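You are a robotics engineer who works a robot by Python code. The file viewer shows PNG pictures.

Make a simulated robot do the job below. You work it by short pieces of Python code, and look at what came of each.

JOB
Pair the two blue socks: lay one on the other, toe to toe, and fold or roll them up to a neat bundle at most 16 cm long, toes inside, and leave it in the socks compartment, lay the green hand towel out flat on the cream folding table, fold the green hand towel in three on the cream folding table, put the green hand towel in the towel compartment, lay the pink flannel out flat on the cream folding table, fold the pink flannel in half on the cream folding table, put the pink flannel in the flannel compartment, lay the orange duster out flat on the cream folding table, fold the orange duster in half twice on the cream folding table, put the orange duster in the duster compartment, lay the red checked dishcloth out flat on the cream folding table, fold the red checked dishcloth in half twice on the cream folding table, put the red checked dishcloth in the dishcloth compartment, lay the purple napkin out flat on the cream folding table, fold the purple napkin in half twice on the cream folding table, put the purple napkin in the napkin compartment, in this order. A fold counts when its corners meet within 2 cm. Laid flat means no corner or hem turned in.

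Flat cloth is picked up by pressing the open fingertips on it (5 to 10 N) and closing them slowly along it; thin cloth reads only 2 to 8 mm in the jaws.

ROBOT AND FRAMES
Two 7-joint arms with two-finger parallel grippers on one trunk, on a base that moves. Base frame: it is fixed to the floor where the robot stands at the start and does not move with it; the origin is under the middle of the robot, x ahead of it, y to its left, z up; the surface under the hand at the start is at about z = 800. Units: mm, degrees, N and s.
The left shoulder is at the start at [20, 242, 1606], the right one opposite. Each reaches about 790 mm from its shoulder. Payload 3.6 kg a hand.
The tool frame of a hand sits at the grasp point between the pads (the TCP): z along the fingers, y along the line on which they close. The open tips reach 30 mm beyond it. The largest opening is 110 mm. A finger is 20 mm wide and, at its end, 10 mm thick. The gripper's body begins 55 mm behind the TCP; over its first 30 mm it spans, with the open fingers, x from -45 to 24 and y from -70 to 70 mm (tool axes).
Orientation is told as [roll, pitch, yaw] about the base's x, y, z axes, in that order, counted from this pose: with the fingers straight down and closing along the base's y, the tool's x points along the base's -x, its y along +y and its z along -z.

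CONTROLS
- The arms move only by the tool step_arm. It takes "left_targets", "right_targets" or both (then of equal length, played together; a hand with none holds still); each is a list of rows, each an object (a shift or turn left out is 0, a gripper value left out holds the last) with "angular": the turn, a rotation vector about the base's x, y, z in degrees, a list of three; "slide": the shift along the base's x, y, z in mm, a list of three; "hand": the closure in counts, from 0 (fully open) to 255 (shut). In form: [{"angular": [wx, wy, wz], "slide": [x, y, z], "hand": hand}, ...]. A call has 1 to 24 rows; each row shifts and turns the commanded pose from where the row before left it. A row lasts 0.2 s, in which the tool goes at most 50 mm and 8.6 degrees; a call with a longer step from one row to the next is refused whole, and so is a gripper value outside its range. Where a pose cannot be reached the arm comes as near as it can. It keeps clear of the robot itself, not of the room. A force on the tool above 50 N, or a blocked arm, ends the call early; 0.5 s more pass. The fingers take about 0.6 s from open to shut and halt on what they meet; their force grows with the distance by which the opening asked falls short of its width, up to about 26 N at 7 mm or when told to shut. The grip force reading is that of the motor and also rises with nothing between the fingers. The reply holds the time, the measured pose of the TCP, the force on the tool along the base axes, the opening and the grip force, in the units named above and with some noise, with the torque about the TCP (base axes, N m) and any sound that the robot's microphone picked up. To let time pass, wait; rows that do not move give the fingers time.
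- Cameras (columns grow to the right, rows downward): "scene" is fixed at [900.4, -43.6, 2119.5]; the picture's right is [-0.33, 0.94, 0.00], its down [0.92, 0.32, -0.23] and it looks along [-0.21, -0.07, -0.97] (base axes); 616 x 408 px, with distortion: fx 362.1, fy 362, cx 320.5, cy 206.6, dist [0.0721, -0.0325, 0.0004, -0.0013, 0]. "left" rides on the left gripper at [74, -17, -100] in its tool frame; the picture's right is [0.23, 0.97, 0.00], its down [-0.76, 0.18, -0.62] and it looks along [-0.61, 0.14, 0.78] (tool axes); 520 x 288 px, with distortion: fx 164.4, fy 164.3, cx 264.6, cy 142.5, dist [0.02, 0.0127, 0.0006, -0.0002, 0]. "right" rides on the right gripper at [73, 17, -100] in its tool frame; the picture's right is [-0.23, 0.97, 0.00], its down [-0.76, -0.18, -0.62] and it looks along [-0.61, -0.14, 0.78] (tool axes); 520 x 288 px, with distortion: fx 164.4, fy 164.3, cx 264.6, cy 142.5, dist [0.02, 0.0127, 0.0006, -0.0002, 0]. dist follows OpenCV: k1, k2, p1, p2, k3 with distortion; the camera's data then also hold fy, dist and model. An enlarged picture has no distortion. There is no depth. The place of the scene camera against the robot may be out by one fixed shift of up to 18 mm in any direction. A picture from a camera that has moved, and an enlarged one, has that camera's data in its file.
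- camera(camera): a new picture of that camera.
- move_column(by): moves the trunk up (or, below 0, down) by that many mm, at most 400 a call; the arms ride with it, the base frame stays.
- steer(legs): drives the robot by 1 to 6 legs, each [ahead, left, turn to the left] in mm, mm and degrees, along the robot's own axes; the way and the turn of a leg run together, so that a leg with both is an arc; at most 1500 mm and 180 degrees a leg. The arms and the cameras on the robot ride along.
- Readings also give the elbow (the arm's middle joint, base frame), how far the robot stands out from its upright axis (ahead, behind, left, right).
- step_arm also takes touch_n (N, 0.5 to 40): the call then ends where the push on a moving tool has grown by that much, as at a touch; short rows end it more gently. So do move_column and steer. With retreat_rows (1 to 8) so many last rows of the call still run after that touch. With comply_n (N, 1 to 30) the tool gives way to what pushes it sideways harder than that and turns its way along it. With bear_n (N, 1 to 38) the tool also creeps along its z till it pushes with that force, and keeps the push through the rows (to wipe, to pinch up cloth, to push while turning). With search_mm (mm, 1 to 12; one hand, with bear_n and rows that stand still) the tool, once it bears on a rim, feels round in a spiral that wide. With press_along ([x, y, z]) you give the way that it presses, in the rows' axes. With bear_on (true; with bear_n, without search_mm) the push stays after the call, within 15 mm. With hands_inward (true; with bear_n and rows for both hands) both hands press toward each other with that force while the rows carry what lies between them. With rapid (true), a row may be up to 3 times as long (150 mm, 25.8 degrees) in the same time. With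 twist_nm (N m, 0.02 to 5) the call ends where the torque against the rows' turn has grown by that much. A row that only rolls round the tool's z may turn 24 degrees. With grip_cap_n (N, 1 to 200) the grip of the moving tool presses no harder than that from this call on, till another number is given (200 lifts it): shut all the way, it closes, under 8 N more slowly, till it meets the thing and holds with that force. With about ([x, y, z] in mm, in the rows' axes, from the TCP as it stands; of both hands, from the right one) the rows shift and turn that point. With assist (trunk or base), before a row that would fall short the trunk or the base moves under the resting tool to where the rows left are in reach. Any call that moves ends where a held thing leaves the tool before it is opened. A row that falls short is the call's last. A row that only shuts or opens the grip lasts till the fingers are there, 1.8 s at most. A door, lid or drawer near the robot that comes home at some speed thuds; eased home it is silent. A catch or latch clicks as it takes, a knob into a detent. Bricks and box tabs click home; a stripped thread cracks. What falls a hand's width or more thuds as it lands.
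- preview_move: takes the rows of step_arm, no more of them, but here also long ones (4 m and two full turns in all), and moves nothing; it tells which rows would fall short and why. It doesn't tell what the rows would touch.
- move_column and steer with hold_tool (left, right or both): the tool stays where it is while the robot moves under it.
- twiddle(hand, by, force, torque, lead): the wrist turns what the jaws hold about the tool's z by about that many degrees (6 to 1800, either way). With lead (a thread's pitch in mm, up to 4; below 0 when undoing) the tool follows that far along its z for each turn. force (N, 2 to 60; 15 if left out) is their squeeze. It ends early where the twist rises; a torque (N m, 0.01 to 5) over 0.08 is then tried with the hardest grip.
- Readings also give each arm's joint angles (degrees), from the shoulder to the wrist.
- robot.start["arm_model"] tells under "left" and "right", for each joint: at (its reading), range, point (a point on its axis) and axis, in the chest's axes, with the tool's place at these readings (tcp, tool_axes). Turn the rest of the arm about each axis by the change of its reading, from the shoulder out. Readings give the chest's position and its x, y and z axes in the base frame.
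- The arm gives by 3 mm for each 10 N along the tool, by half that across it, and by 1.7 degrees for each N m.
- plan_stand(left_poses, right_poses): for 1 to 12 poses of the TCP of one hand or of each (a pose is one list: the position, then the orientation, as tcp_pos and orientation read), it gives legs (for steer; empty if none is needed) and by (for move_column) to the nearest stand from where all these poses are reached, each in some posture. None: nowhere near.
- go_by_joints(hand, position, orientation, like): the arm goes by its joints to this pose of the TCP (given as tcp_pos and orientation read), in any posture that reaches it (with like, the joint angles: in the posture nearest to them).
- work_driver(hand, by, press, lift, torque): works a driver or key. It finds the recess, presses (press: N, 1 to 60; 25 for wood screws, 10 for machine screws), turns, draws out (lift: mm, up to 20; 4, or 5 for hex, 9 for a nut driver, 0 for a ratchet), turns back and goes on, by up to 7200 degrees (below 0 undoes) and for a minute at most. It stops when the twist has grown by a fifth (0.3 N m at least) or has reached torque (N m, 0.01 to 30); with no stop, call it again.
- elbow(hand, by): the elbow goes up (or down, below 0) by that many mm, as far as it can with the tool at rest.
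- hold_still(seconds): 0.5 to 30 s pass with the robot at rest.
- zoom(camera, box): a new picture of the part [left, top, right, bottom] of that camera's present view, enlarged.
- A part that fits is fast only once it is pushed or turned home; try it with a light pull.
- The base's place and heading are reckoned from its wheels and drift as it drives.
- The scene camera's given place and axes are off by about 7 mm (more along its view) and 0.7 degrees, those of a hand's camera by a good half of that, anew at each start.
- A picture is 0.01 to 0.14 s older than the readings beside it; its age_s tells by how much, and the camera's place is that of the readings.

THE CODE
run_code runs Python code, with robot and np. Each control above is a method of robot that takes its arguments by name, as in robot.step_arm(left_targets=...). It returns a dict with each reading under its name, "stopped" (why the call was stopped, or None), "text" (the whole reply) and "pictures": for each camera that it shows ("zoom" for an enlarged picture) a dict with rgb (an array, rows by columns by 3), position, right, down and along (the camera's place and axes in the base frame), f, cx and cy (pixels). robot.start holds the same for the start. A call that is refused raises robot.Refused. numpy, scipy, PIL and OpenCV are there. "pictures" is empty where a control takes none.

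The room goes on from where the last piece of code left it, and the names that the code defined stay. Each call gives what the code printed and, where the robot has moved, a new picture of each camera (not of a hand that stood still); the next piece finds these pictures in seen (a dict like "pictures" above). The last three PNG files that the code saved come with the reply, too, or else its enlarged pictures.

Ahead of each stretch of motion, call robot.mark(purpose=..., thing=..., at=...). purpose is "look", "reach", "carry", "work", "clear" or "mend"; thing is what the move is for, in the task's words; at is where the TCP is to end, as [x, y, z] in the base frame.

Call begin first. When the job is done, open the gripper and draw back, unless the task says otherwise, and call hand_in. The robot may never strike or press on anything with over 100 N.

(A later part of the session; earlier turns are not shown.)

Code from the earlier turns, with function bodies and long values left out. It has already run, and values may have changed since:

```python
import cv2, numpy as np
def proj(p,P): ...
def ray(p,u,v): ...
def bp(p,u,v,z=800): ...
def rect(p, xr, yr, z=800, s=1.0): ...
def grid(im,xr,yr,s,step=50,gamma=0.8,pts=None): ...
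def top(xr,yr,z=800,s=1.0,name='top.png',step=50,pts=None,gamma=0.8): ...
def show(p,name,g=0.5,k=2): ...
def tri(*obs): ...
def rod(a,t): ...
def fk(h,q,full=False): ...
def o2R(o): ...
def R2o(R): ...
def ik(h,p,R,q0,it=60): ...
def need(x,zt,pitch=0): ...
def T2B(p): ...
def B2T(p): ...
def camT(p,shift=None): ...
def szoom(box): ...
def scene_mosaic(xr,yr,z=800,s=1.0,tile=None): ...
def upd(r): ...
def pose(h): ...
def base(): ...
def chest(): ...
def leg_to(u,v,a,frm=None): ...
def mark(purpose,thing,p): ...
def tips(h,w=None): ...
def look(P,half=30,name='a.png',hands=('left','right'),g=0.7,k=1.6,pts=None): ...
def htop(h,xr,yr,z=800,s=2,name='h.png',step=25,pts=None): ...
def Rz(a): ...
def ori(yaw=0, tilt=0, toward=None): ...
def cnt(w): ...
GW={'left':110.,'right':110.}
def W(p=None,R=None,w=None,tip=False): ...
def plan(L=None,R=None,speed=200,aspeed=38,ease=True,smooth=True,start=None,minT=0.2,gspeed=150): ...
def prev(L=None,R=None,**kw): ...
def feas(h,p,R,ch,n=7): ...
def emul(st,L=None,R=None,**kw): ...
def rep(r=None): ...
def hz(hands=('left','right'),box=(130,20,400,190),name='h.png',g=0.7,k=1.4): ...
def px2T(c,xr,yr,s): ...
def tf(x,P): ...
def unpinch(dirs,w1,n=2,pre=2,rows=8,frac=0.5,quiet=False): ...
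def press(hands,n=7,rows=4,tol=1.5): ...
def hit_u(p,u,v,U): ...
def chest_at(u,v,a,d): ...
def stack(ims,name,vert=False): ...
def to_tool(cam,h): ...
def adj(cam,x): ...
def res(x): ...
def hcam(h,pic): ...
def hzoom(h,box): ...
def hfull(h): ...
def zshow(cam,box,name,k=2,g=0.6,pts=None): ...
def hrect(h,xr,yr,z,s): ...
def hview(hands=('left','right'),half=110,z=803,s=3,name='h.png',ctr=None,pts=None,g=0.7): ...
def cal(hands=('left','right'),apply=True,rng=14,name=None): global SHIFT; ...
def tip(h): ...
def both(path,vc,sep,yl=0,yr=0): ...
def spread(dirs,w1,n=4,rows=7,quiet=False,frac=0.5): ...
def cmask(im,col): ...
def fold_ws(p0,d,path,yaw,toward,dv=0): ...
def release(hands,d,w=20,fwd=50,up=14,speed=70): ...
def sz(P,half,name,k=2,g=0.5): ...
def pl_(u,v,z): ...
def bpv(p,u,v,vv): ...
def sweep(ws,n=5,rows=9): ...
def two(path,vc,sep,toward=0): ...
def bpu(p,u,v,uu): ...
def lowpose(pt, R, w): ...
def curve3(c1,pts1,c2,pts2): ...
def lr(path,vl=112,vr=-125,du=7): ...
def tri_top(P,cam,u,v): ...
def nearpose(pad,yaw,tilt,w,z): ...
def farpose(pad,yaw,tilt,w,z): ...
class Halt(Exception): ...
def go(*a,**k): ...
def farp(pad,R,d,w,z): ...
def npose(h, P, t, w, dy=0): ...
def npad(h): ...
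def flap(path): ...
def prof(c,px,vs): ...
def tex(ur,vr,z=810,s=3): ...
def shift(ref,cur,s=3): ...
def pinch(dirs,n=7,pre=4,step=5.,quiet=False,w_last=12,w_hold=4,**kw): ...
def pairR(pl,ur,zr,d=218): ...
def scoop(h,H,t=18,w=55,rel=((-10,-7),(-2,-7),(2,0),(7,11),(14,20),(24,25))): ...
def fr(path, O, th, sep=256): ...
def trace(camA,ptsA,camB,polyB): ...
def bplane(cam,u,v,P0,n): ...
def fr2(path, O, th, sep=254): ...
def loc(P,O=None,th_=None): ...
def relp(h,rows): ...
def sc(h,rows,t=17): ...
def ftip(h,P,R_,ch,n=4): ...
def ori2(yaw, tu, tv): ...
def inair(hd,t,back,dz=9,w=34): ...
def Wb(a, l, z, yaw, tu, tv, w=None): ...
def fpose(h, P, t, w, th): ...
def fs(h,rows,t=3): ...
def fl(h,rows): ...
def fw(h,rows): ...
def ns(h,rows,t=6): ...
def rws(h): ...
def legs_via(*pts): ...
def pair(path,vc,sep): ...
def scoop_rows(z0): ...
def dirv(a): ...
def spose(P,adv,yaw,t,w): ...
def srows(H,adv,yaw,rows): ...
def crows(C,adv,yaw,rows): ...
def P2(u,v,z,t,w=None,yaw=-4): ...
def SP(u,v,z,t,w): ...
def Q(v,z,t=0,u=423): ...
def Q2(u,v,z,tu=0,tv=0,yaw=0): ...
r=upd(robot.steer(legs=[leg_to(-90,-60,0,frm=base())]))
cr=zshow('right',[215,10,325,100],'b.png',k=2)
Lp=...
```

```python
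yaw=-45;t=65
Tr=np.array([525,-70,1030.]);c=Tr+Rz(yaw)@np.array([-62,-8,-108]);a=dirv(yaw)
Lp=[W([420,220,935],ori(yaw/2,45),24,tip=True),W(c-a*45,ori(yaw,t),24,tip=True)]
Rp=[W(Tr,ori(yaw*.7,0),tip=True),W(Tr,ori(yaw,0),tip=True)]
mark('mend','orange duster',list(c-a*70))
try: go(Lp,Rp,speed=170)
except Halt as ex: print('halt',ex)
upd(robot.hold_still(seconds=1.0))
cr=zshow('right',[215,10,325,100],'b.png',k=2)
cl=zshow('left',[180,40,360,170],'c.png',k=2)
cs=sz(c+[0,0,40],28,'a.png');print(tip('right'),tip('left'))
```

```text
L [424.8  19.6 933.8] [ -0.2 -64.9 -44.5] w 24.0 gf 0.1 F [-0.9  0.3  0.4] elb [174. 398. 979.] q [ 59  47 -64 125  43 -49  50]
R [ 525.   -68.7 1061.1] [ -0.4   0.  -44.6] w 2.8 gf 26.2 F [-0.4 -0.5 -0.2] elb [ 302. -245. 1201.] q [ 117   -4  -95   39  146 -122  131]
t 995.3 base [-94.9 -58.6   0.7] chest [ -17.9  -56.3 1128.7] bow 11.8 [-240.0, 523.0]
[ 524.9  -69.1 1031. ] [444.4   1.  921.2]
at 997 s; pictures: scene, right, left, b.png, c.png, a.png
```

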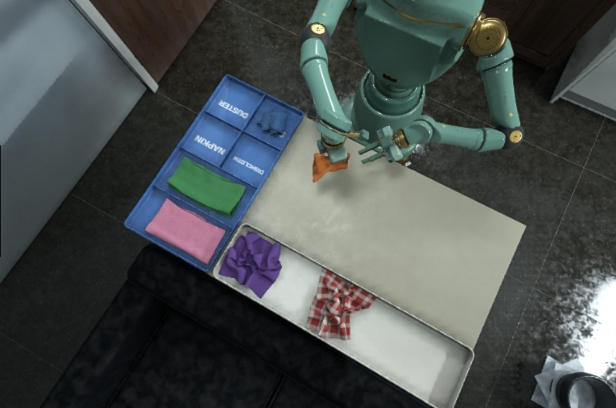

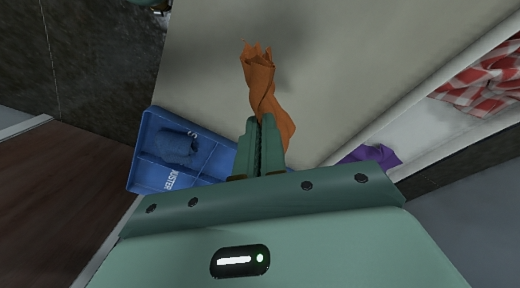

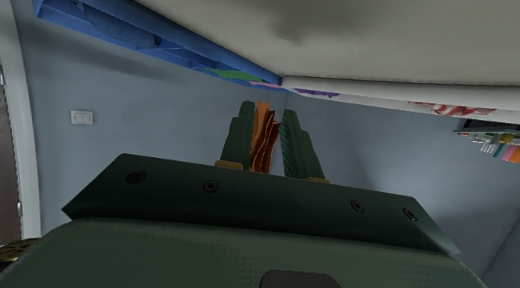

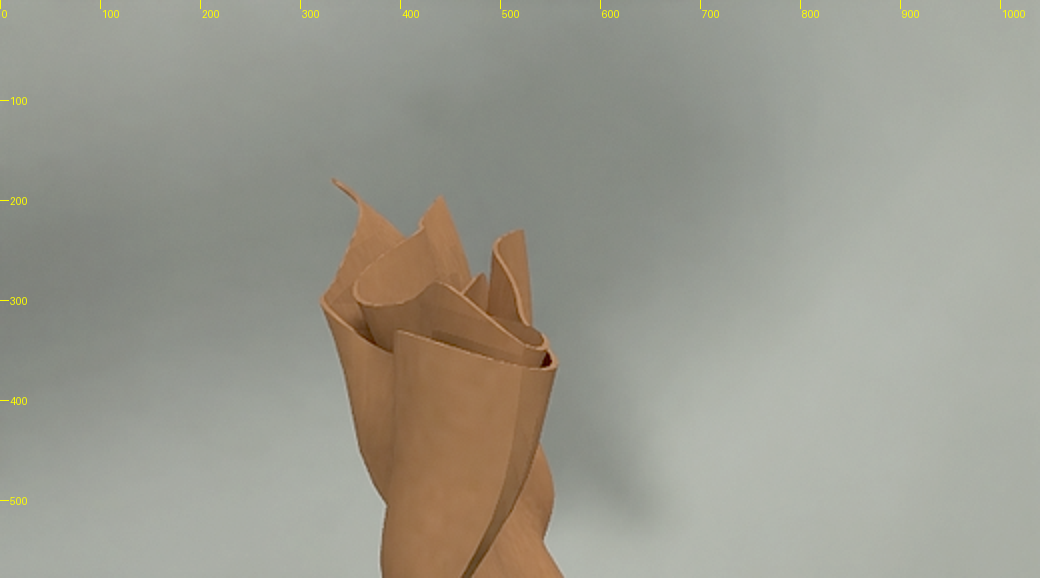

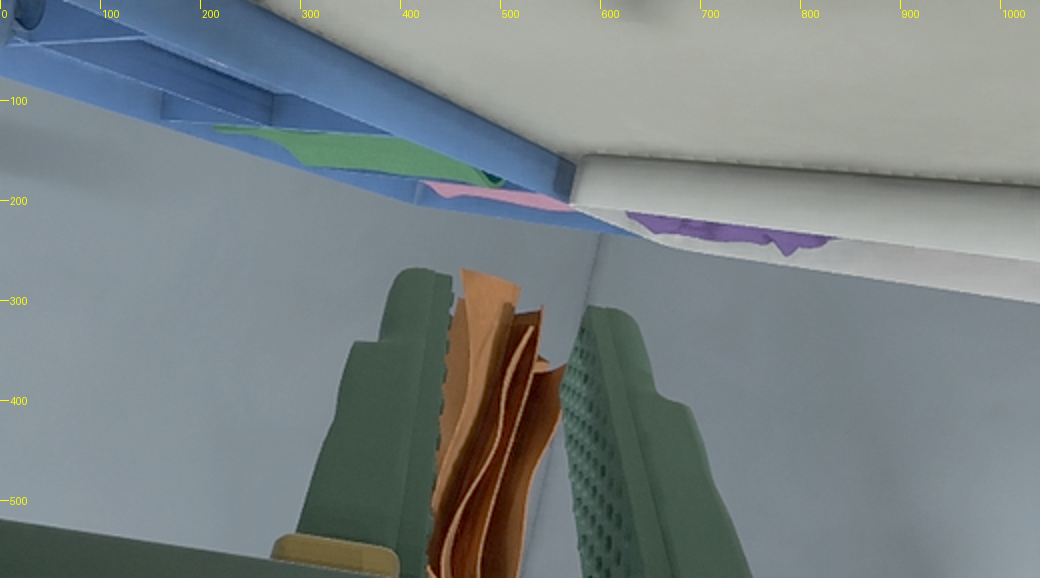

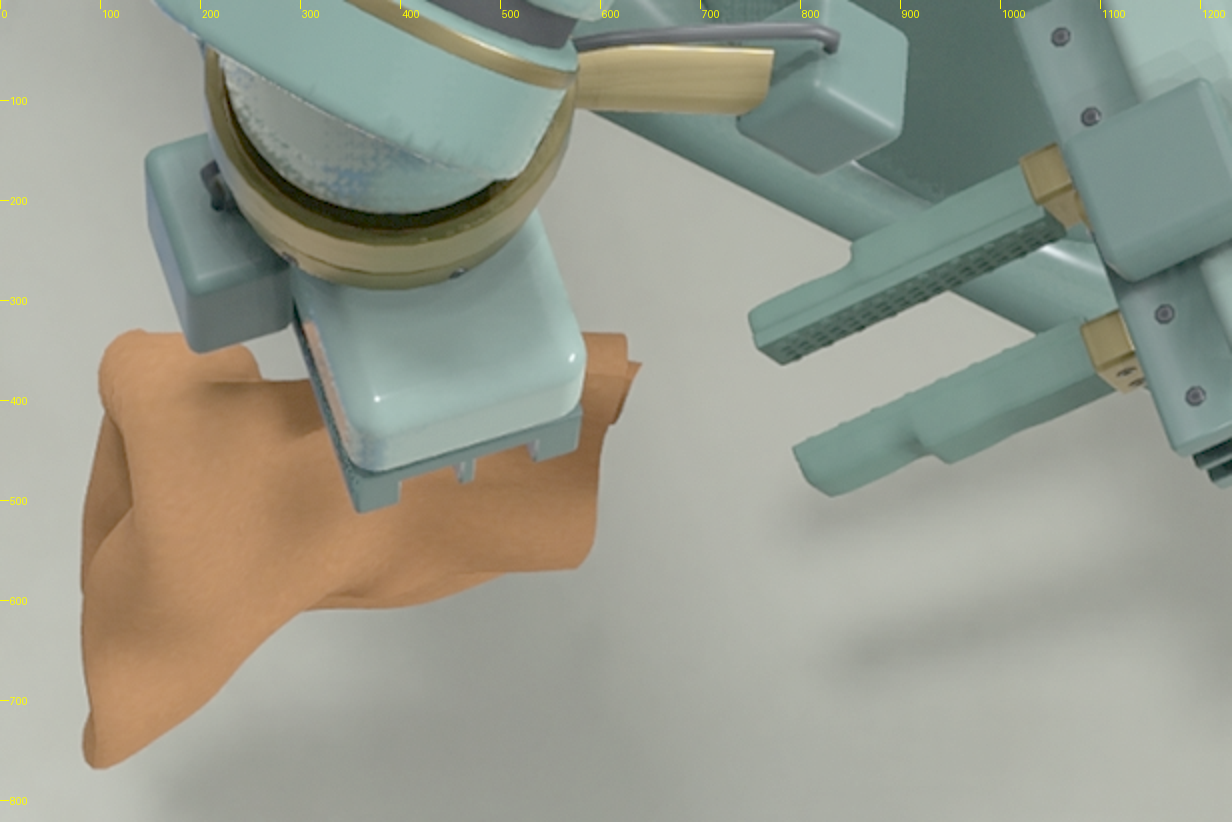

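```python
Q_=Rz(-45)
for nm,p,qs in (('L1',(333,180),[(461,268)]),('L2',(440,196),[(532,327),(541,308),(520,287)]),('L3',(483,274),[(541,308),(548,363),(532,327)]),('L4',(523,231),[(567,364),(548,363)])):
    for q in qs:
        X,er=tri((cr,*p),(cl,*q));print(nm,q,X.round(1),(Q_.T@(X-tip('right'))).round(1),er)
cl2=zshow('left',[235,85,305,140],'c.png',k=2,g=0.45)
```

```text
L1 (461, 268) [471.1 -41.  908.3] [ -57.9  -18.2 -122.7] [0.8 0.8]
L2 (532, 327) [490.5 -30.1 919.3] [ -51.9    3.2 -111.7] [1.3 1.3]
L2 (541, 308) [491.1 -30.1 914. ] [ -51.5    3.7 -117. ] [2.2 2.2]
L2 (520, 287) [489.4 -33.2 909.6] [ -50.4    0.3 -121.4] [1. 1.]
L3 (541, 308) [504.8 -38.2 914.2] [ -36.     7.6 -116.8] [0.9 0.9]
L3 (548, 363) [504.6 -34.1 929.1] [ -39.    10.4 -101.9] [3. 3.]
L3 (532, 327) [503.8 -38.1 919.9] [ -36.8    7.  -111.1] [0. 0.]
L4 (567, 364) [506.  -26.  927.7] [ -43.8   17.2 -103.3] [0.8 0.8]
L4 (548, 363) [504.5 -28.1 928.5] [ -43.4   14.6 -102.5] [1.9 1.9]
at 997 s; pictures: c.png
```

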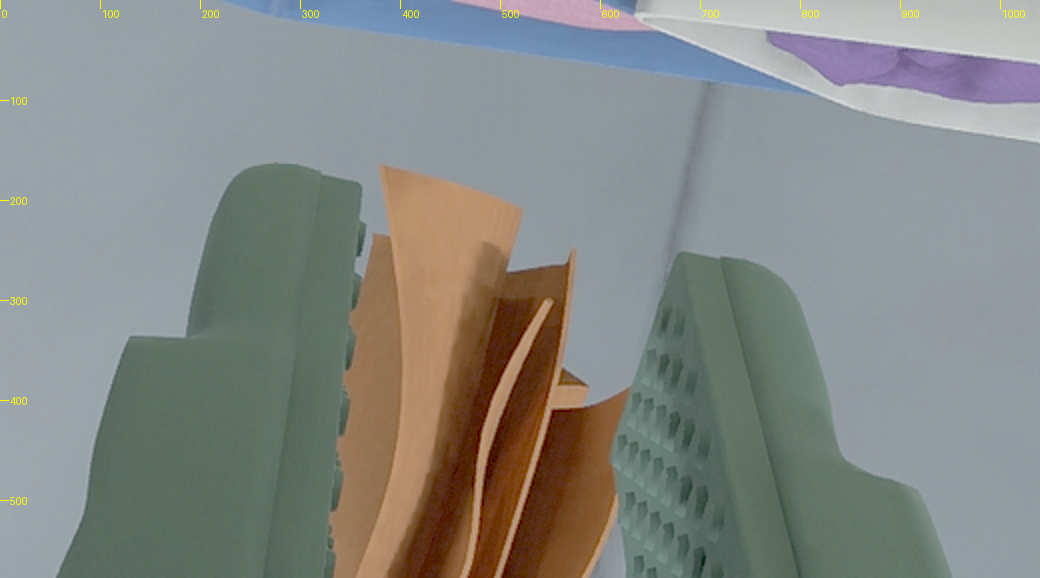

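```python
Tr=np.array([520,-85,1030.]);c=Tr+Rz(-95)@np.array([-58,-18,0]);c[2]=917;a=dirv(-42)
Lp=[W(c-a*60,ori(-42,70),20,tip=True),W(c-a*22,ori(-42,72),20,tip=True)]
Rp=[W(Tr,ori(-80,0),tip=True),W(Tr,ori(-95,0),tip=True)]
print(c,prev(Lp+[W(c+a*16,ori(-42,72),20,tip=True)],Rp+Rp[-1:])[1][:300])
try: go(Lp,Rp,speed=100,aspeed=35)
except Halt as ex: print('halt',ex)
upd(robot.hold_still(seconds=1.0))
cr=zshow('right',[195,0,325,100],'b.png',k=2)
cl=zshow('left',[200,60,340,160],'c.png',k=2)
cs=sz(c+[0,0,20],20,'a.png');print(tip('right'),tip('left'))
```

```text
[507.1 -25.7 917. ] every row is in reach
L [469.2   8.3 927.1] [  0.8 -72.1 -43.1] w 20.1 gf 0.0 F [-0.3 -0.6  0.1] elb [181. 373. 955.] q [ 56  41 -61 116  32 -40  47]
R [ 520.5  -86.8 1061. ] [  0.1  -0.2 -94.9] w 2.8 gf 25.9 F [-0.7 -0.1  0.3] elb [ 294. -267. 1237.] q [ 125    0 -113   48  157 -109  174]
t 998.7 base [-94.9 -58.6   0.7] chest [ -17.8  -56.3 1128.6] bow 11.8 [-240.0, 523.0]
[ 520.4  -86.5 1028.4] [490.2 -10.6 918.1]
at 1000 s; pictures: scene, right, left, b.png, c.png, a.png
```

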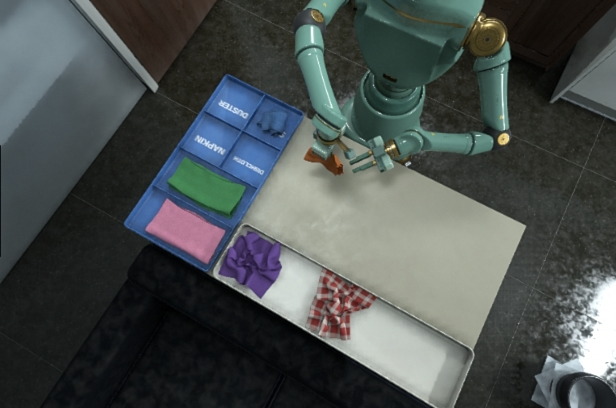

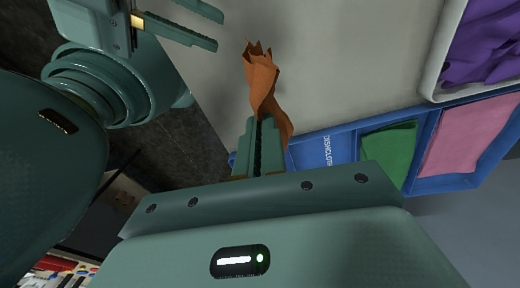

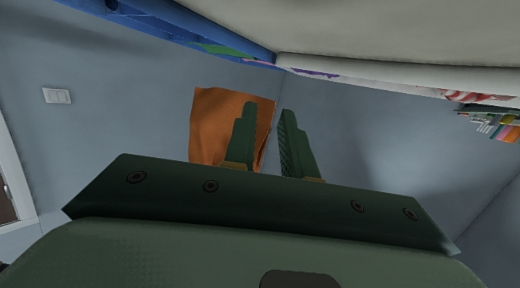

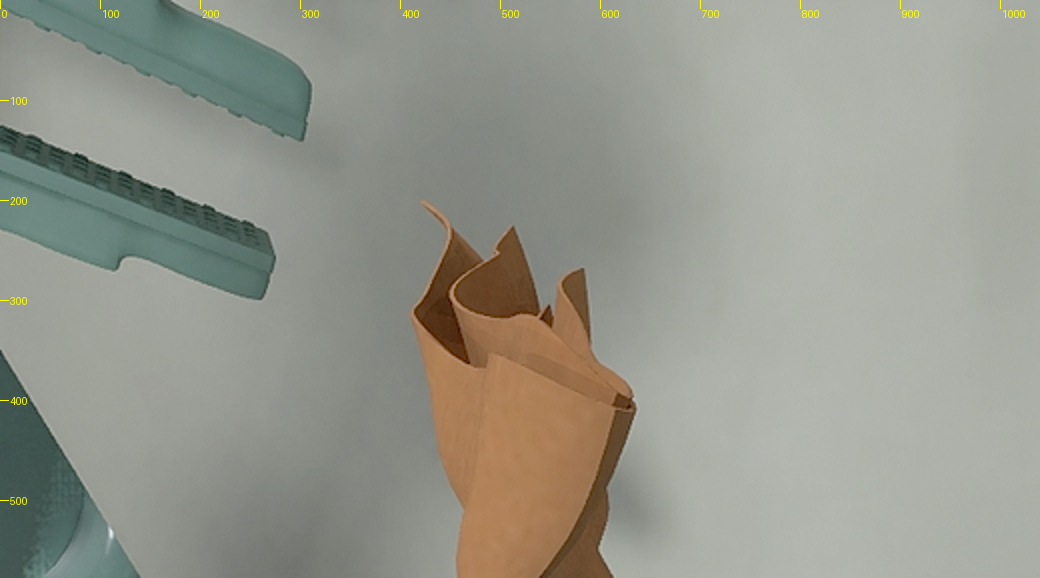

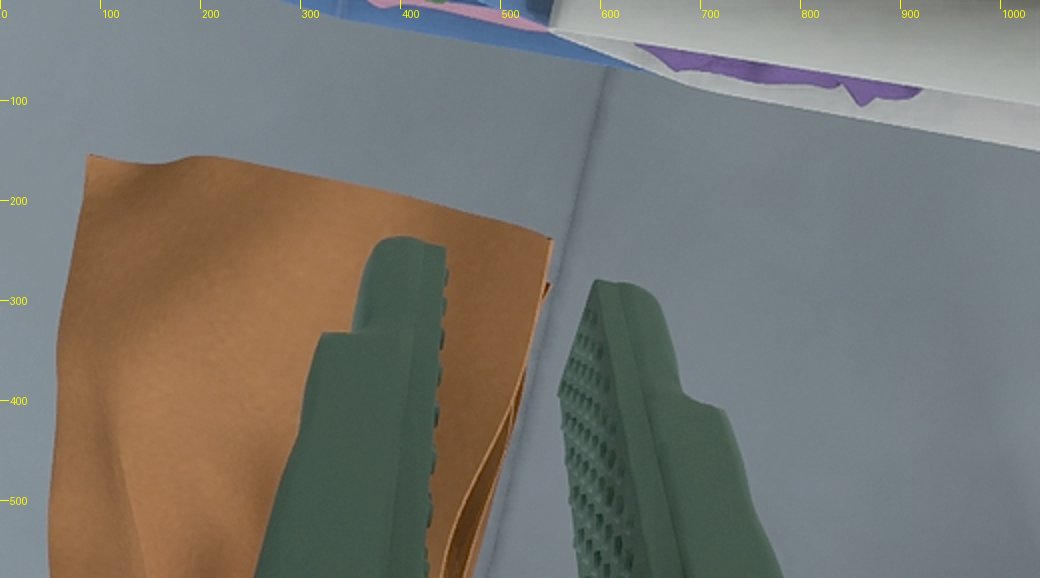

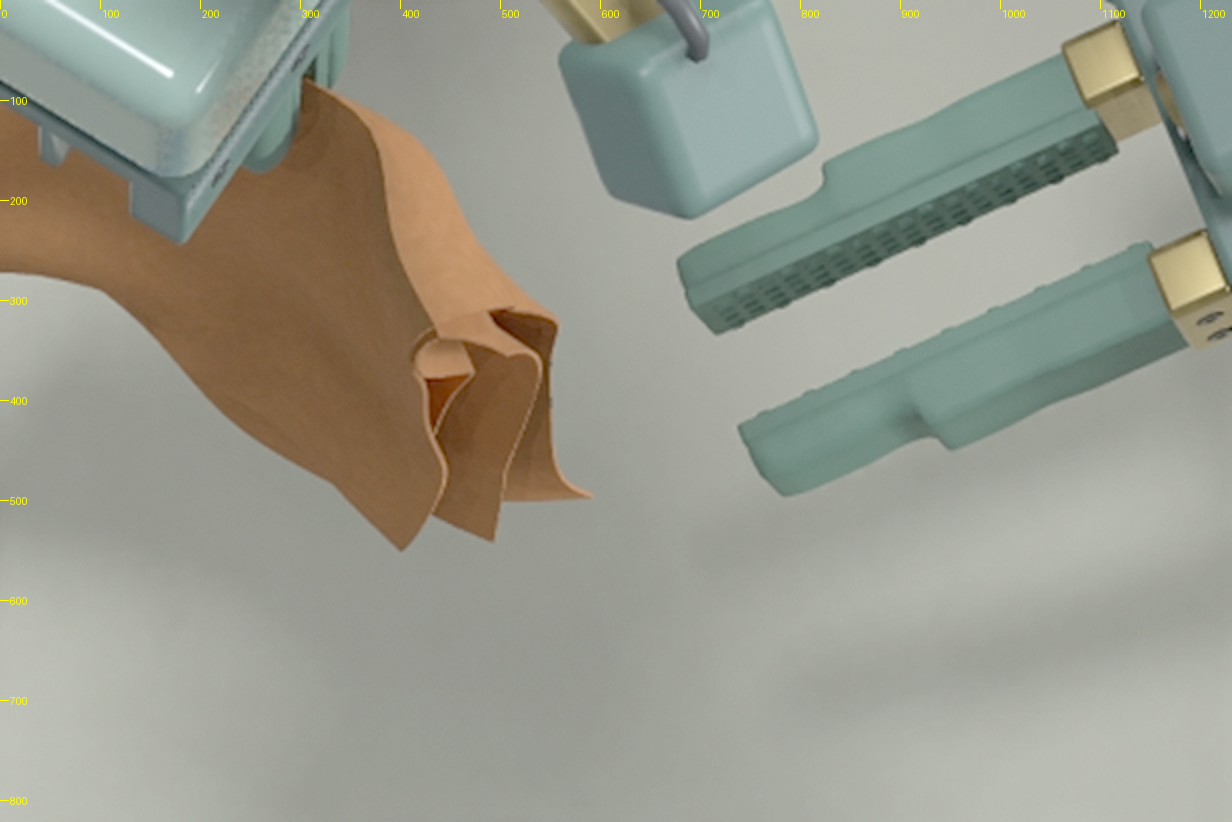

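```python
Ql=Rz(-42)
X1,er=tri((cr,421,202),(cl,552,239),(cs,593,497));print(X1,er,Ql.T@(X1-tip('left')))
X2,er=tri((cr,514,227),(cl,550,283),(cs,493,541));print(X2,er,Ql.T@(X2-tip('left')))
for p in [(451,232),(482,260),(435,270),(413,313),(497,253),(470,265)]:
    for z in (908,930): print(p,z,(Ql.T@(bp(cr,*p,z)-tip('left'))).round(0))
print(Ql.T@(bp(cr,302,140,908)-tip('left')),Ql.T@(bp(cr,270,232,908)-tip('left')))
```

```text
[513.6 -24.3 908. ] [1.  2.1 1.1] [ 26.5   5.4 -10.1]
[531.8 -34.3 918.3] [0.8 2.  1.3] [46.8 10.2  0.3]
(451, 232) 908 [ 35.   2. -10.]
(451, 232) 930 [35.  5. 12.]
(482, 260) 908 [ 43.  -1. -10.]
(482, 260) 930 [43.  3. 12.]
(435, 270) 908 [ 34.  -7. -10.]
(435, 270) 930 [34. -3. 12.]
(413, 313) 908 [ 32. -17. -10.]
(413, 313) 930 [ 33. -12.  12.]
(497, 253) 908 [ 45.   2. -10.]
(497, 253) 930 [45.  5. 12.]
(470, 265) 908 [ 41.  -3. -10.]
(470, 265) 930 [41.  1. 12.]
[ -0.1   5.  -10.1] [ -2.3 -14.2 -10.1]
at 1000 s; pictures: none, as the robot has not moved
```

```python
p0=tip('left');mark('mend','orange duster',list(p0+Ql@np.array([12,6,6])))
try: go([W(p0+Ql@np.array([20,6,-3]),ori(-42,72),20,tip=True),W(p0+Ql@np.array([41,5,-4]),ori(-42,72),14,tip=True)],None,speed=35)
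except Halt as ex: print('halt',ex)
cr=zshow('right',[195,0,325,100],'b.png',k=2)
cs=sz(c+[0,0,20],20,'a.png');
```

```text
L [502.3 -15.3 924.1] [ -1.  -72.  -41.2] w 14.2 gf 0.0 F [-0.2  0.7  0.7] elb [206. 342. 953.] q [ 60  34 -62 107  34 -38  45]
R [ 520.3  -86.3 1058.4] [  0.2  -0.3 -95.3] w 2.8 gf 25.5 F [ 0.1 -0.3 -0.8] elb [ 294. -267. 1239.] q [ 125    0 -114   48  158 -108  174]
t 1002.3 base [-94.9 -58.6   0.7] chest [ -17.8  -56.3 1128.6] bow 11.8 [-240.0, 523.0]
at 1002 s; pictures: scene, left, b.png, a.png
```

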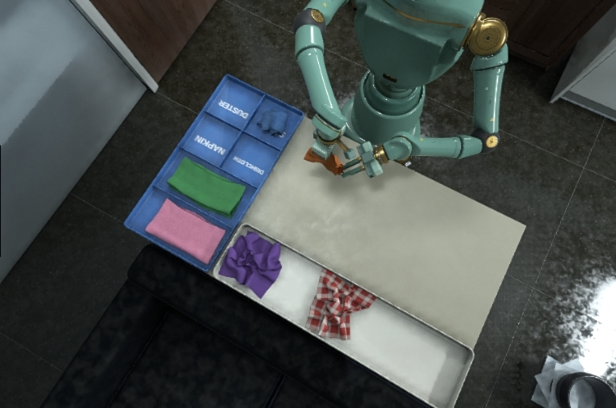

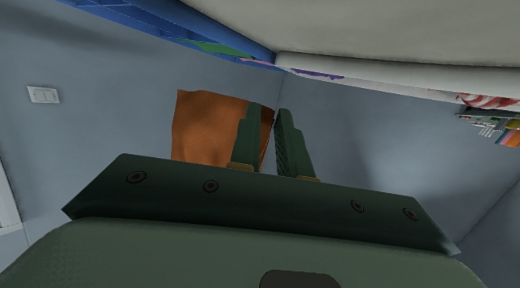

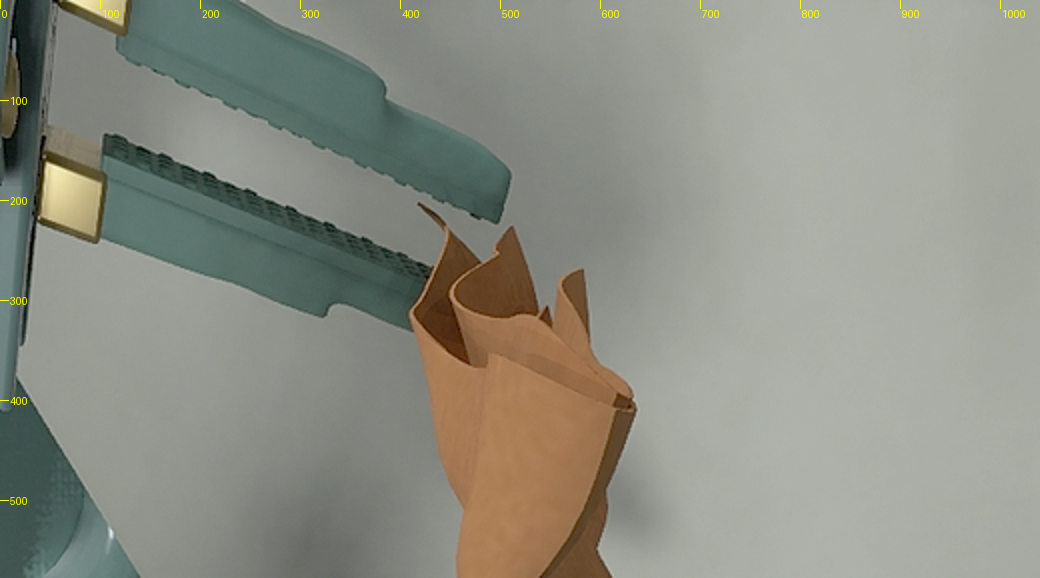

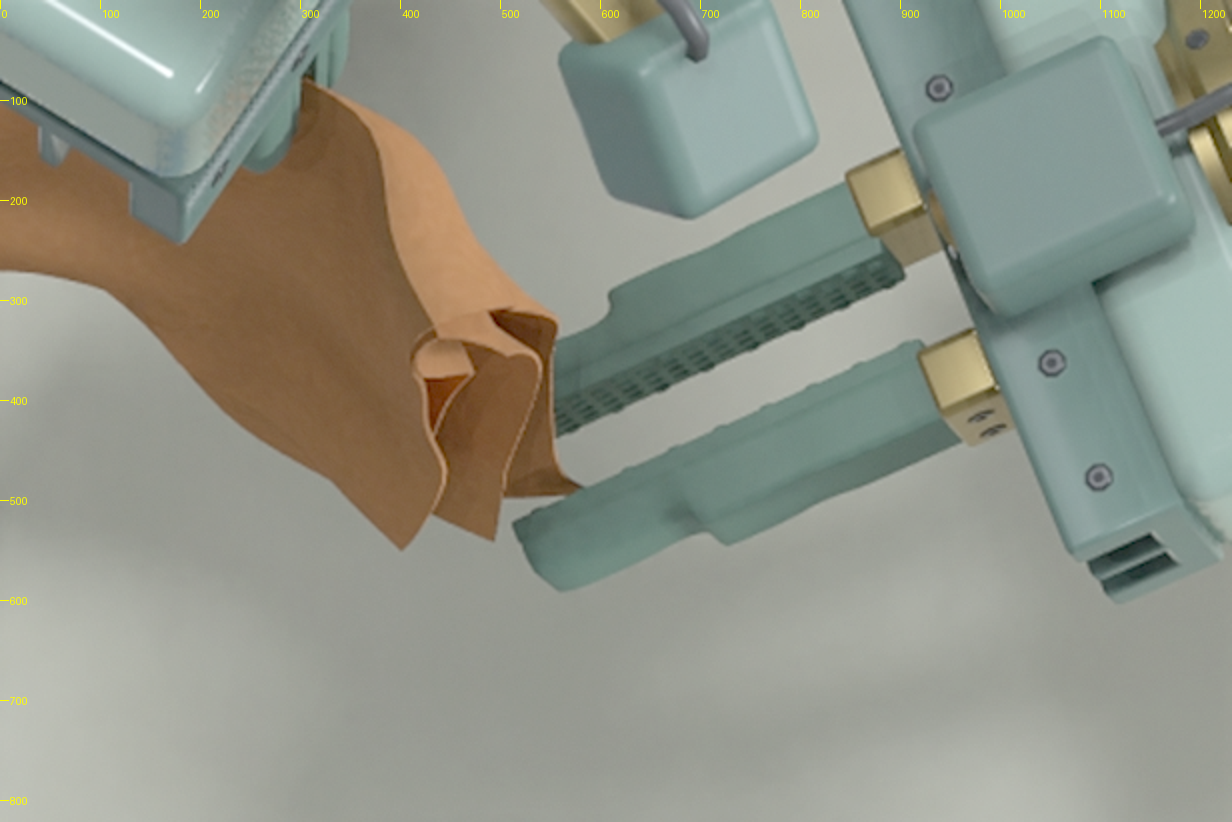

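```python
r=upd(robot.step_arm(left_targets=[{'hand':255,'slide':[0,0,0]}]*2));GW['left']=0;rep(r)
p0=tip('left')
try: go([W(p0+Ql@np.array([-35,0,12]),ori(-42,68),tip=True)],None,speed=50)
except Halt as ex: print('halt',ex)
cr=zshow('right',[175,0,325,110],'b.png',k=2)
cs=sz(c+[0,0,20],24,'a.png');
```

```text
L [502.5 -15.  923.8] [ -1.  -72.  -41.1] w 1.6 gf 26.2 F [ 0.7  0.1 -1. ] elb [206. 342. 953.] q [ 60  34 -62 107  34 -38  45]
R [ 520.3  -86.3 1058.4] [  0.2  -0.3 -95.3] w 2.8 gf 25.8 F [-0.7 -0.5  0.6] elb [ 294. -267. 1239.] q [ 125    0 -114   48  158 -108  174]
t 1003.1 base [-94.9 -58.6   0.7] chest [ -17.8  -56.3 1128.6] bow 11.8 [-240.0, 523.0]
L [476.9   7.2 936.5] [ -0.4 -68.1 -41.6] w 1.6 gf 25.9 F [ 0.  -0.9  0.5] elb [197. 371. 963.] q [ 61  40 -63 115  40 -45  47]
R [ 520.2  -86.1 1058.3] [  0.2  -0.3 -95.3] w 2.8 gf 26.4 F [0.2 1.2 0. ] elb [ 294. -267. 1239.] q [ 125    0 -114   48  158 -108  174]
t 1004.6 base [-94.9 -58.6   0.7] chest [ -17.9  -56.1 1128.7] bow 11.8 [-240.0, 523.0]
at 1005 s; pictures: scene, left, b.png, a.png
```

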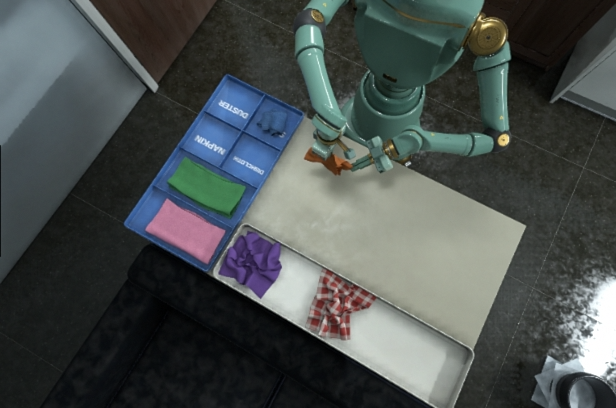

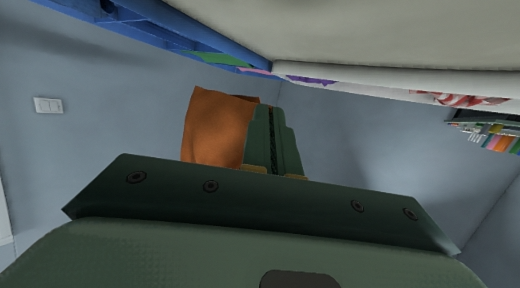

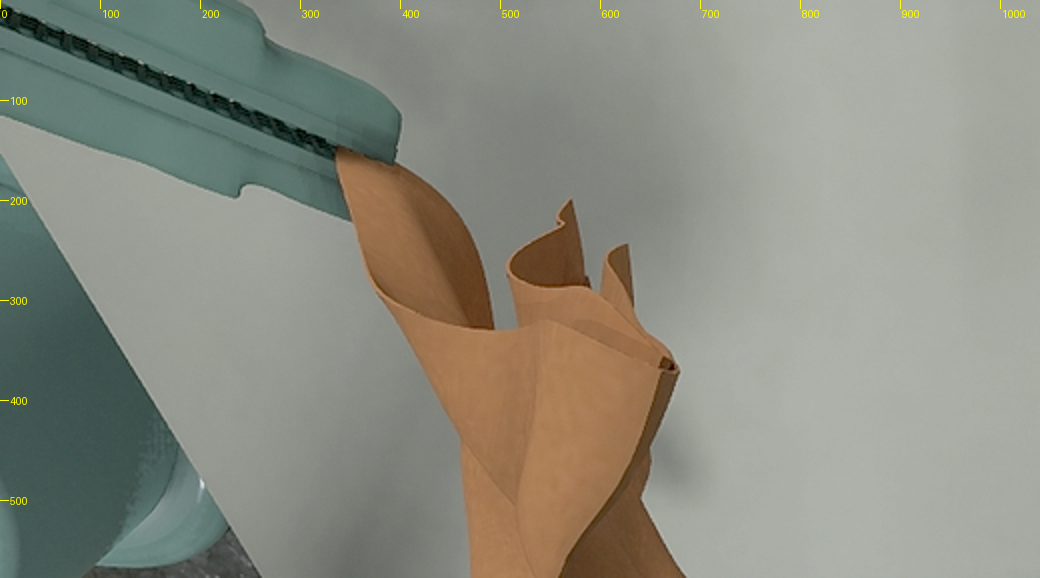

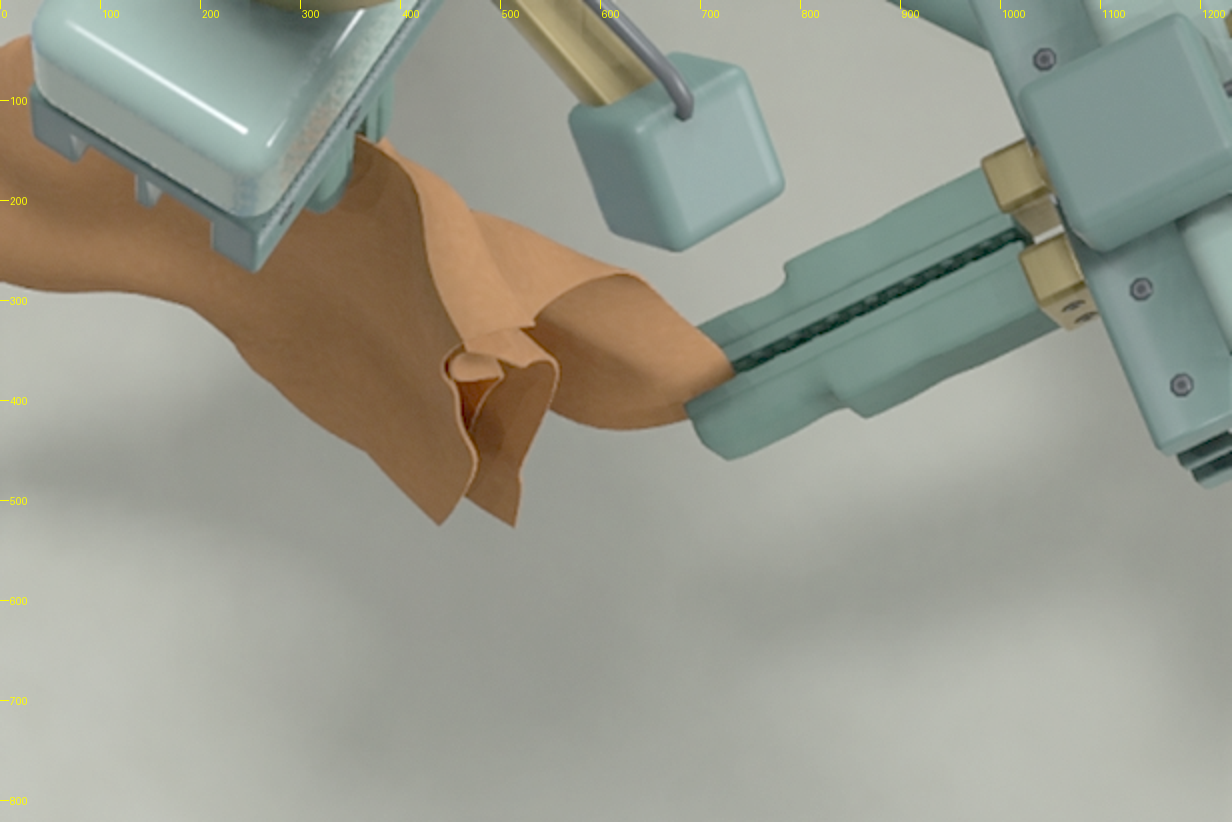

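```python
mark('mend','orange duster',[500,60,1230])
Lp=[W([485,-5,1000],ori(-42,60),tip=True),W([490,5,1090],ori(-42,50),tip=True)]
Rp=[W([520,-90,1060],ori(-80,10,90),tip=True),W([520,-95,1100],ori(-60,25,90),tip=True)]
print(prev(Lp,Rp)[1][:300])
try: go(Lp,Rp,speed=110)
except Halt as ex: print('halt',ex)
Lp=[W([490,5,1095],ori(-42,50),tip=True),W([495,25,1140],ori(-42,35),tip=True),W([500,50,1205],ori(-42,15),tip=True)]
Rp=[W([520,-95,1100],ori(-60,25,90),40,tip=True),W([510,-190,1130],ori(-30,25,90),44,tip=True),W([480,-260,1080],ori(0,25,90),44,tip=True)]
print(prev(Lp,Rp)[1][:300])
```

```text
every row is in reach
L [ 472.9   20.6 1109.7] [  0.4 -50.  -42.6] w 1.6 gf 25.7 F [-0.1  0.2 -0.1] elb [ 257.  362. 1118.] q [ 99  38 -64 111  95 -82  53]
R [ 519.  -108.4 1128. ] [ 13.4  21.9 -57.2] w 2.8 gf 26.1 F [0.4 0.3 0. ] elb [ 292. -355. 1222.] q [ 121   17  -90   57  154 -106  138]
t 1007.2 base [-94.9 -58.6   0.7] chest [ -16.4  -56.9 1123.7] bow 12.1 [-240.0, 523.0]
every row is in reach
at 1007 s; pictures: scene, right, left
```

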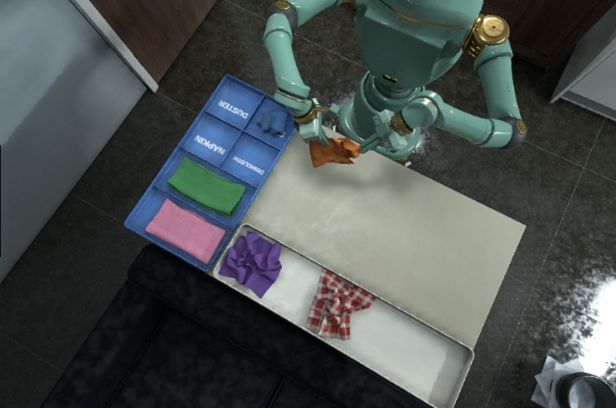

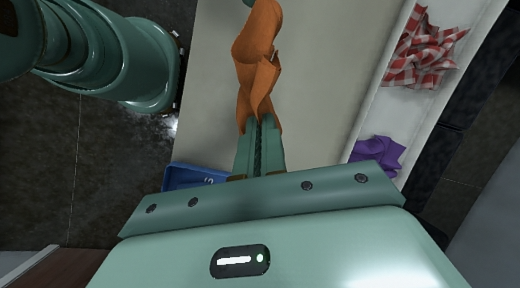

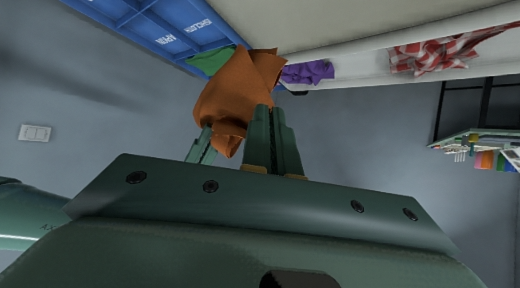

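```python
try: go(Lp,Rp,speed=130)
except Halt as ex: print('halt',ex)
upd(robot.hold_still(seconds=1.5))
cr=zshow('right',[260,0,520,288],'b.png',k=2)
cl=zshow('left',[100,0,420,190],'c.png',k=2)
cs=sz([505,40,1020],55,'a.png');
```

```text
L [ 496.9   55.7 1232.6] [  0.2 -14.9 -42.1] w 1.6 gf 25.8 F [0.7 0.1 0.1] elb [ 267.  250. 1268.] q [ 130   16  -80   57  152 -131   51]
R [ 481.5 -271.5 1108.9] [24.9  0.1 -0.1] w 43.5 gf 0.1 F [-1.   0.  -0.6] elb [ 257. -483. 1155.] q [ 108   42  -68   77  152 -124   86]
t 1010.6 base [-94.9 -58.6   0.7] chest [ -17.   -57.2 1125.1] bow 12.1 [-240.0, 523.0]
at 1014 s; pictures: scene, right, left, b.png, c.png, a.png
```

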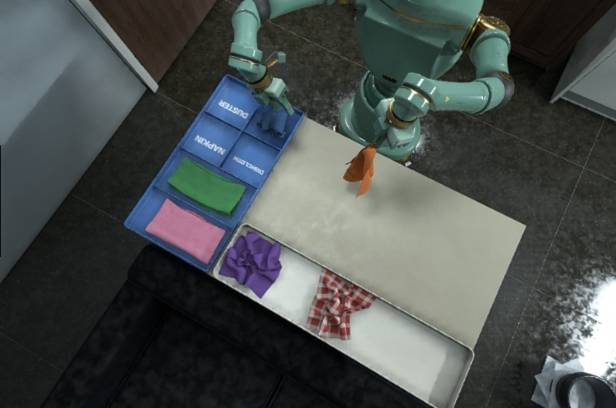

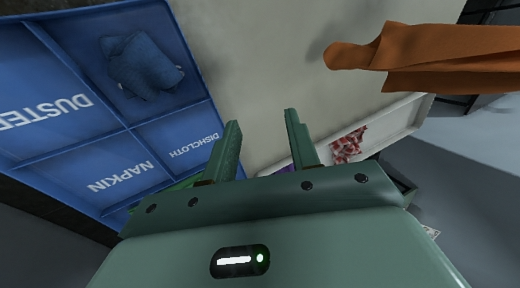

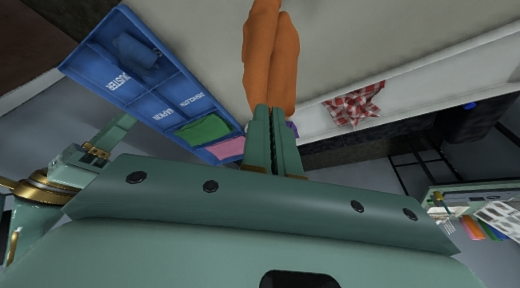

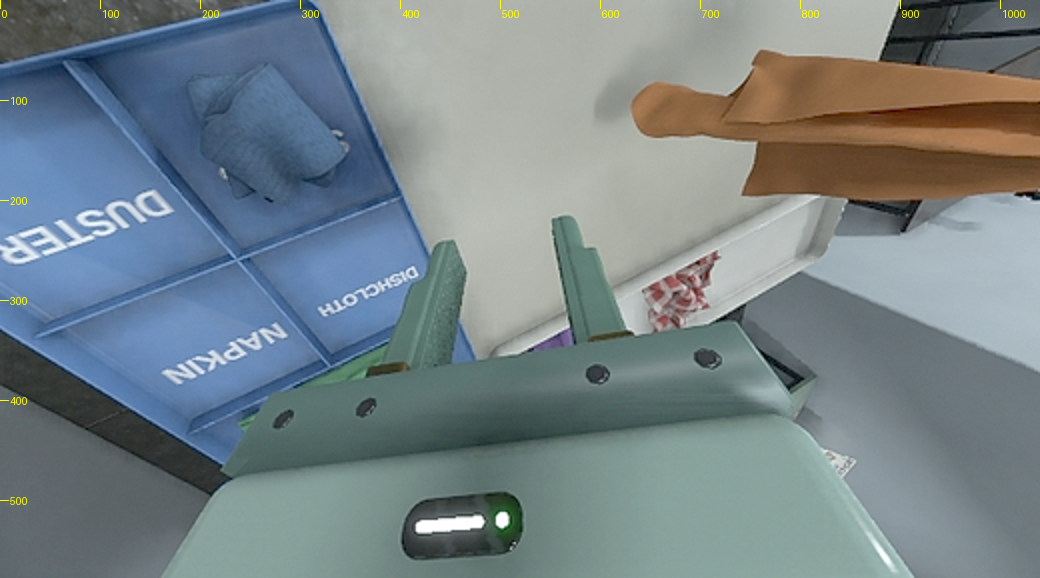

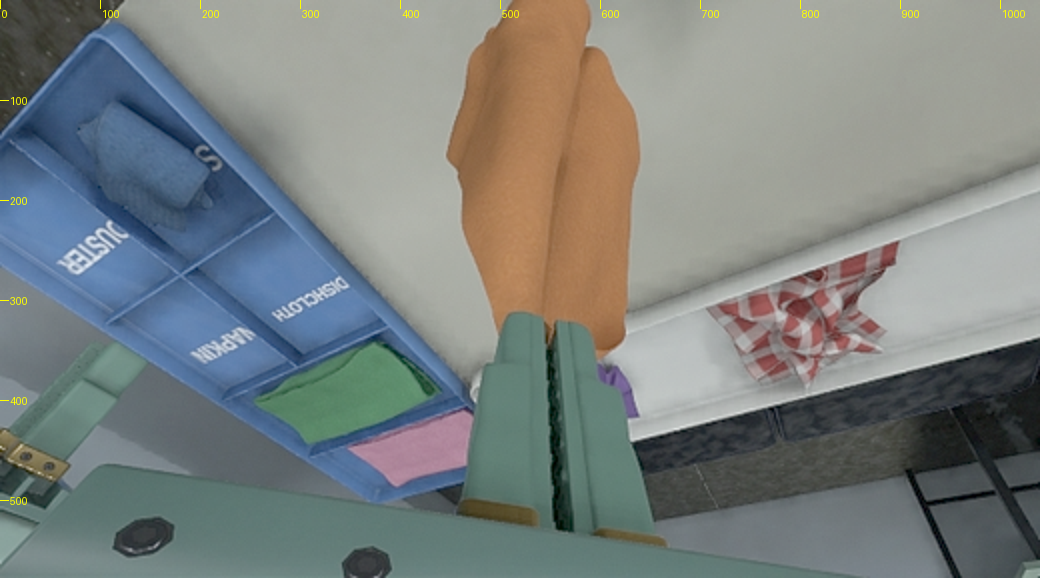

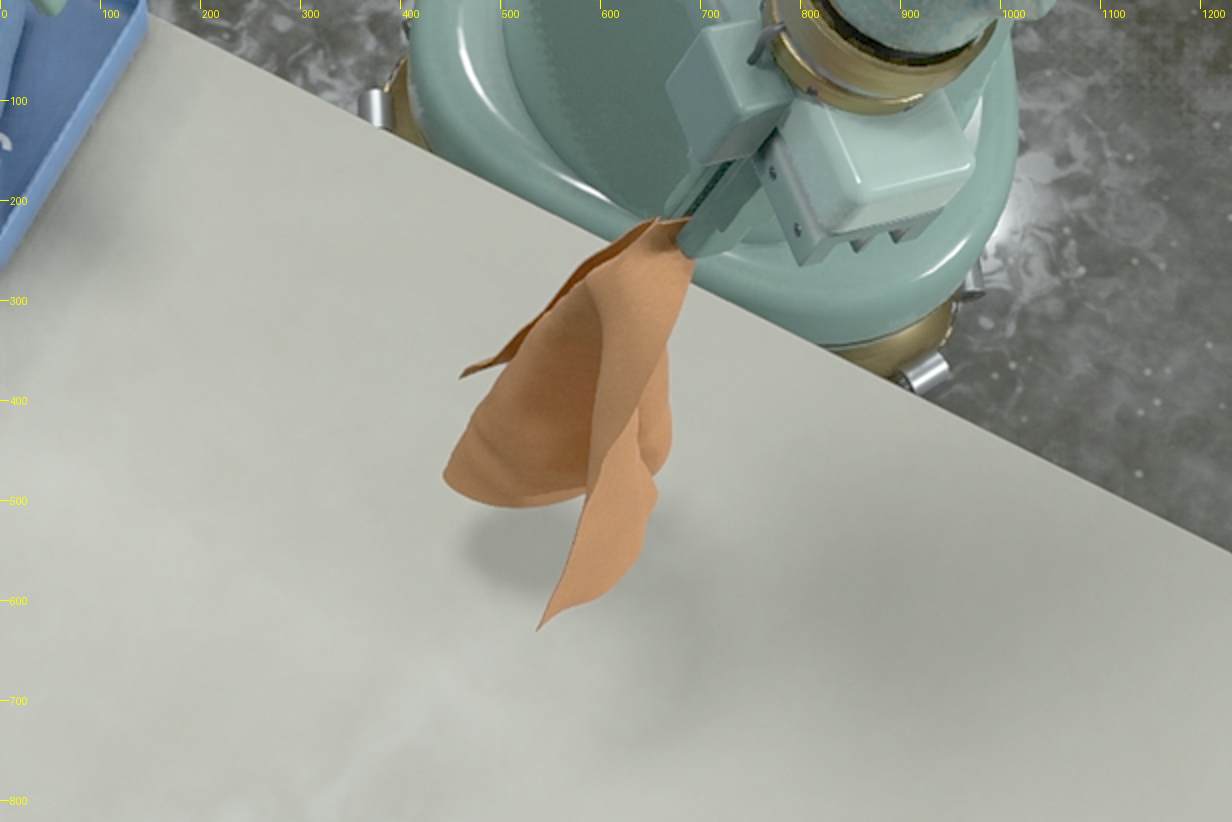

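```python
cs=sz([505,20,960],34,'a.png')
cr=zshow('right',[305,15,425,105],'b.png',k=2)
print(tip('left'))
```

```text
[ 502.6   50.7 1203.6]
at 1014 s; pictures: a.png, b.png
```

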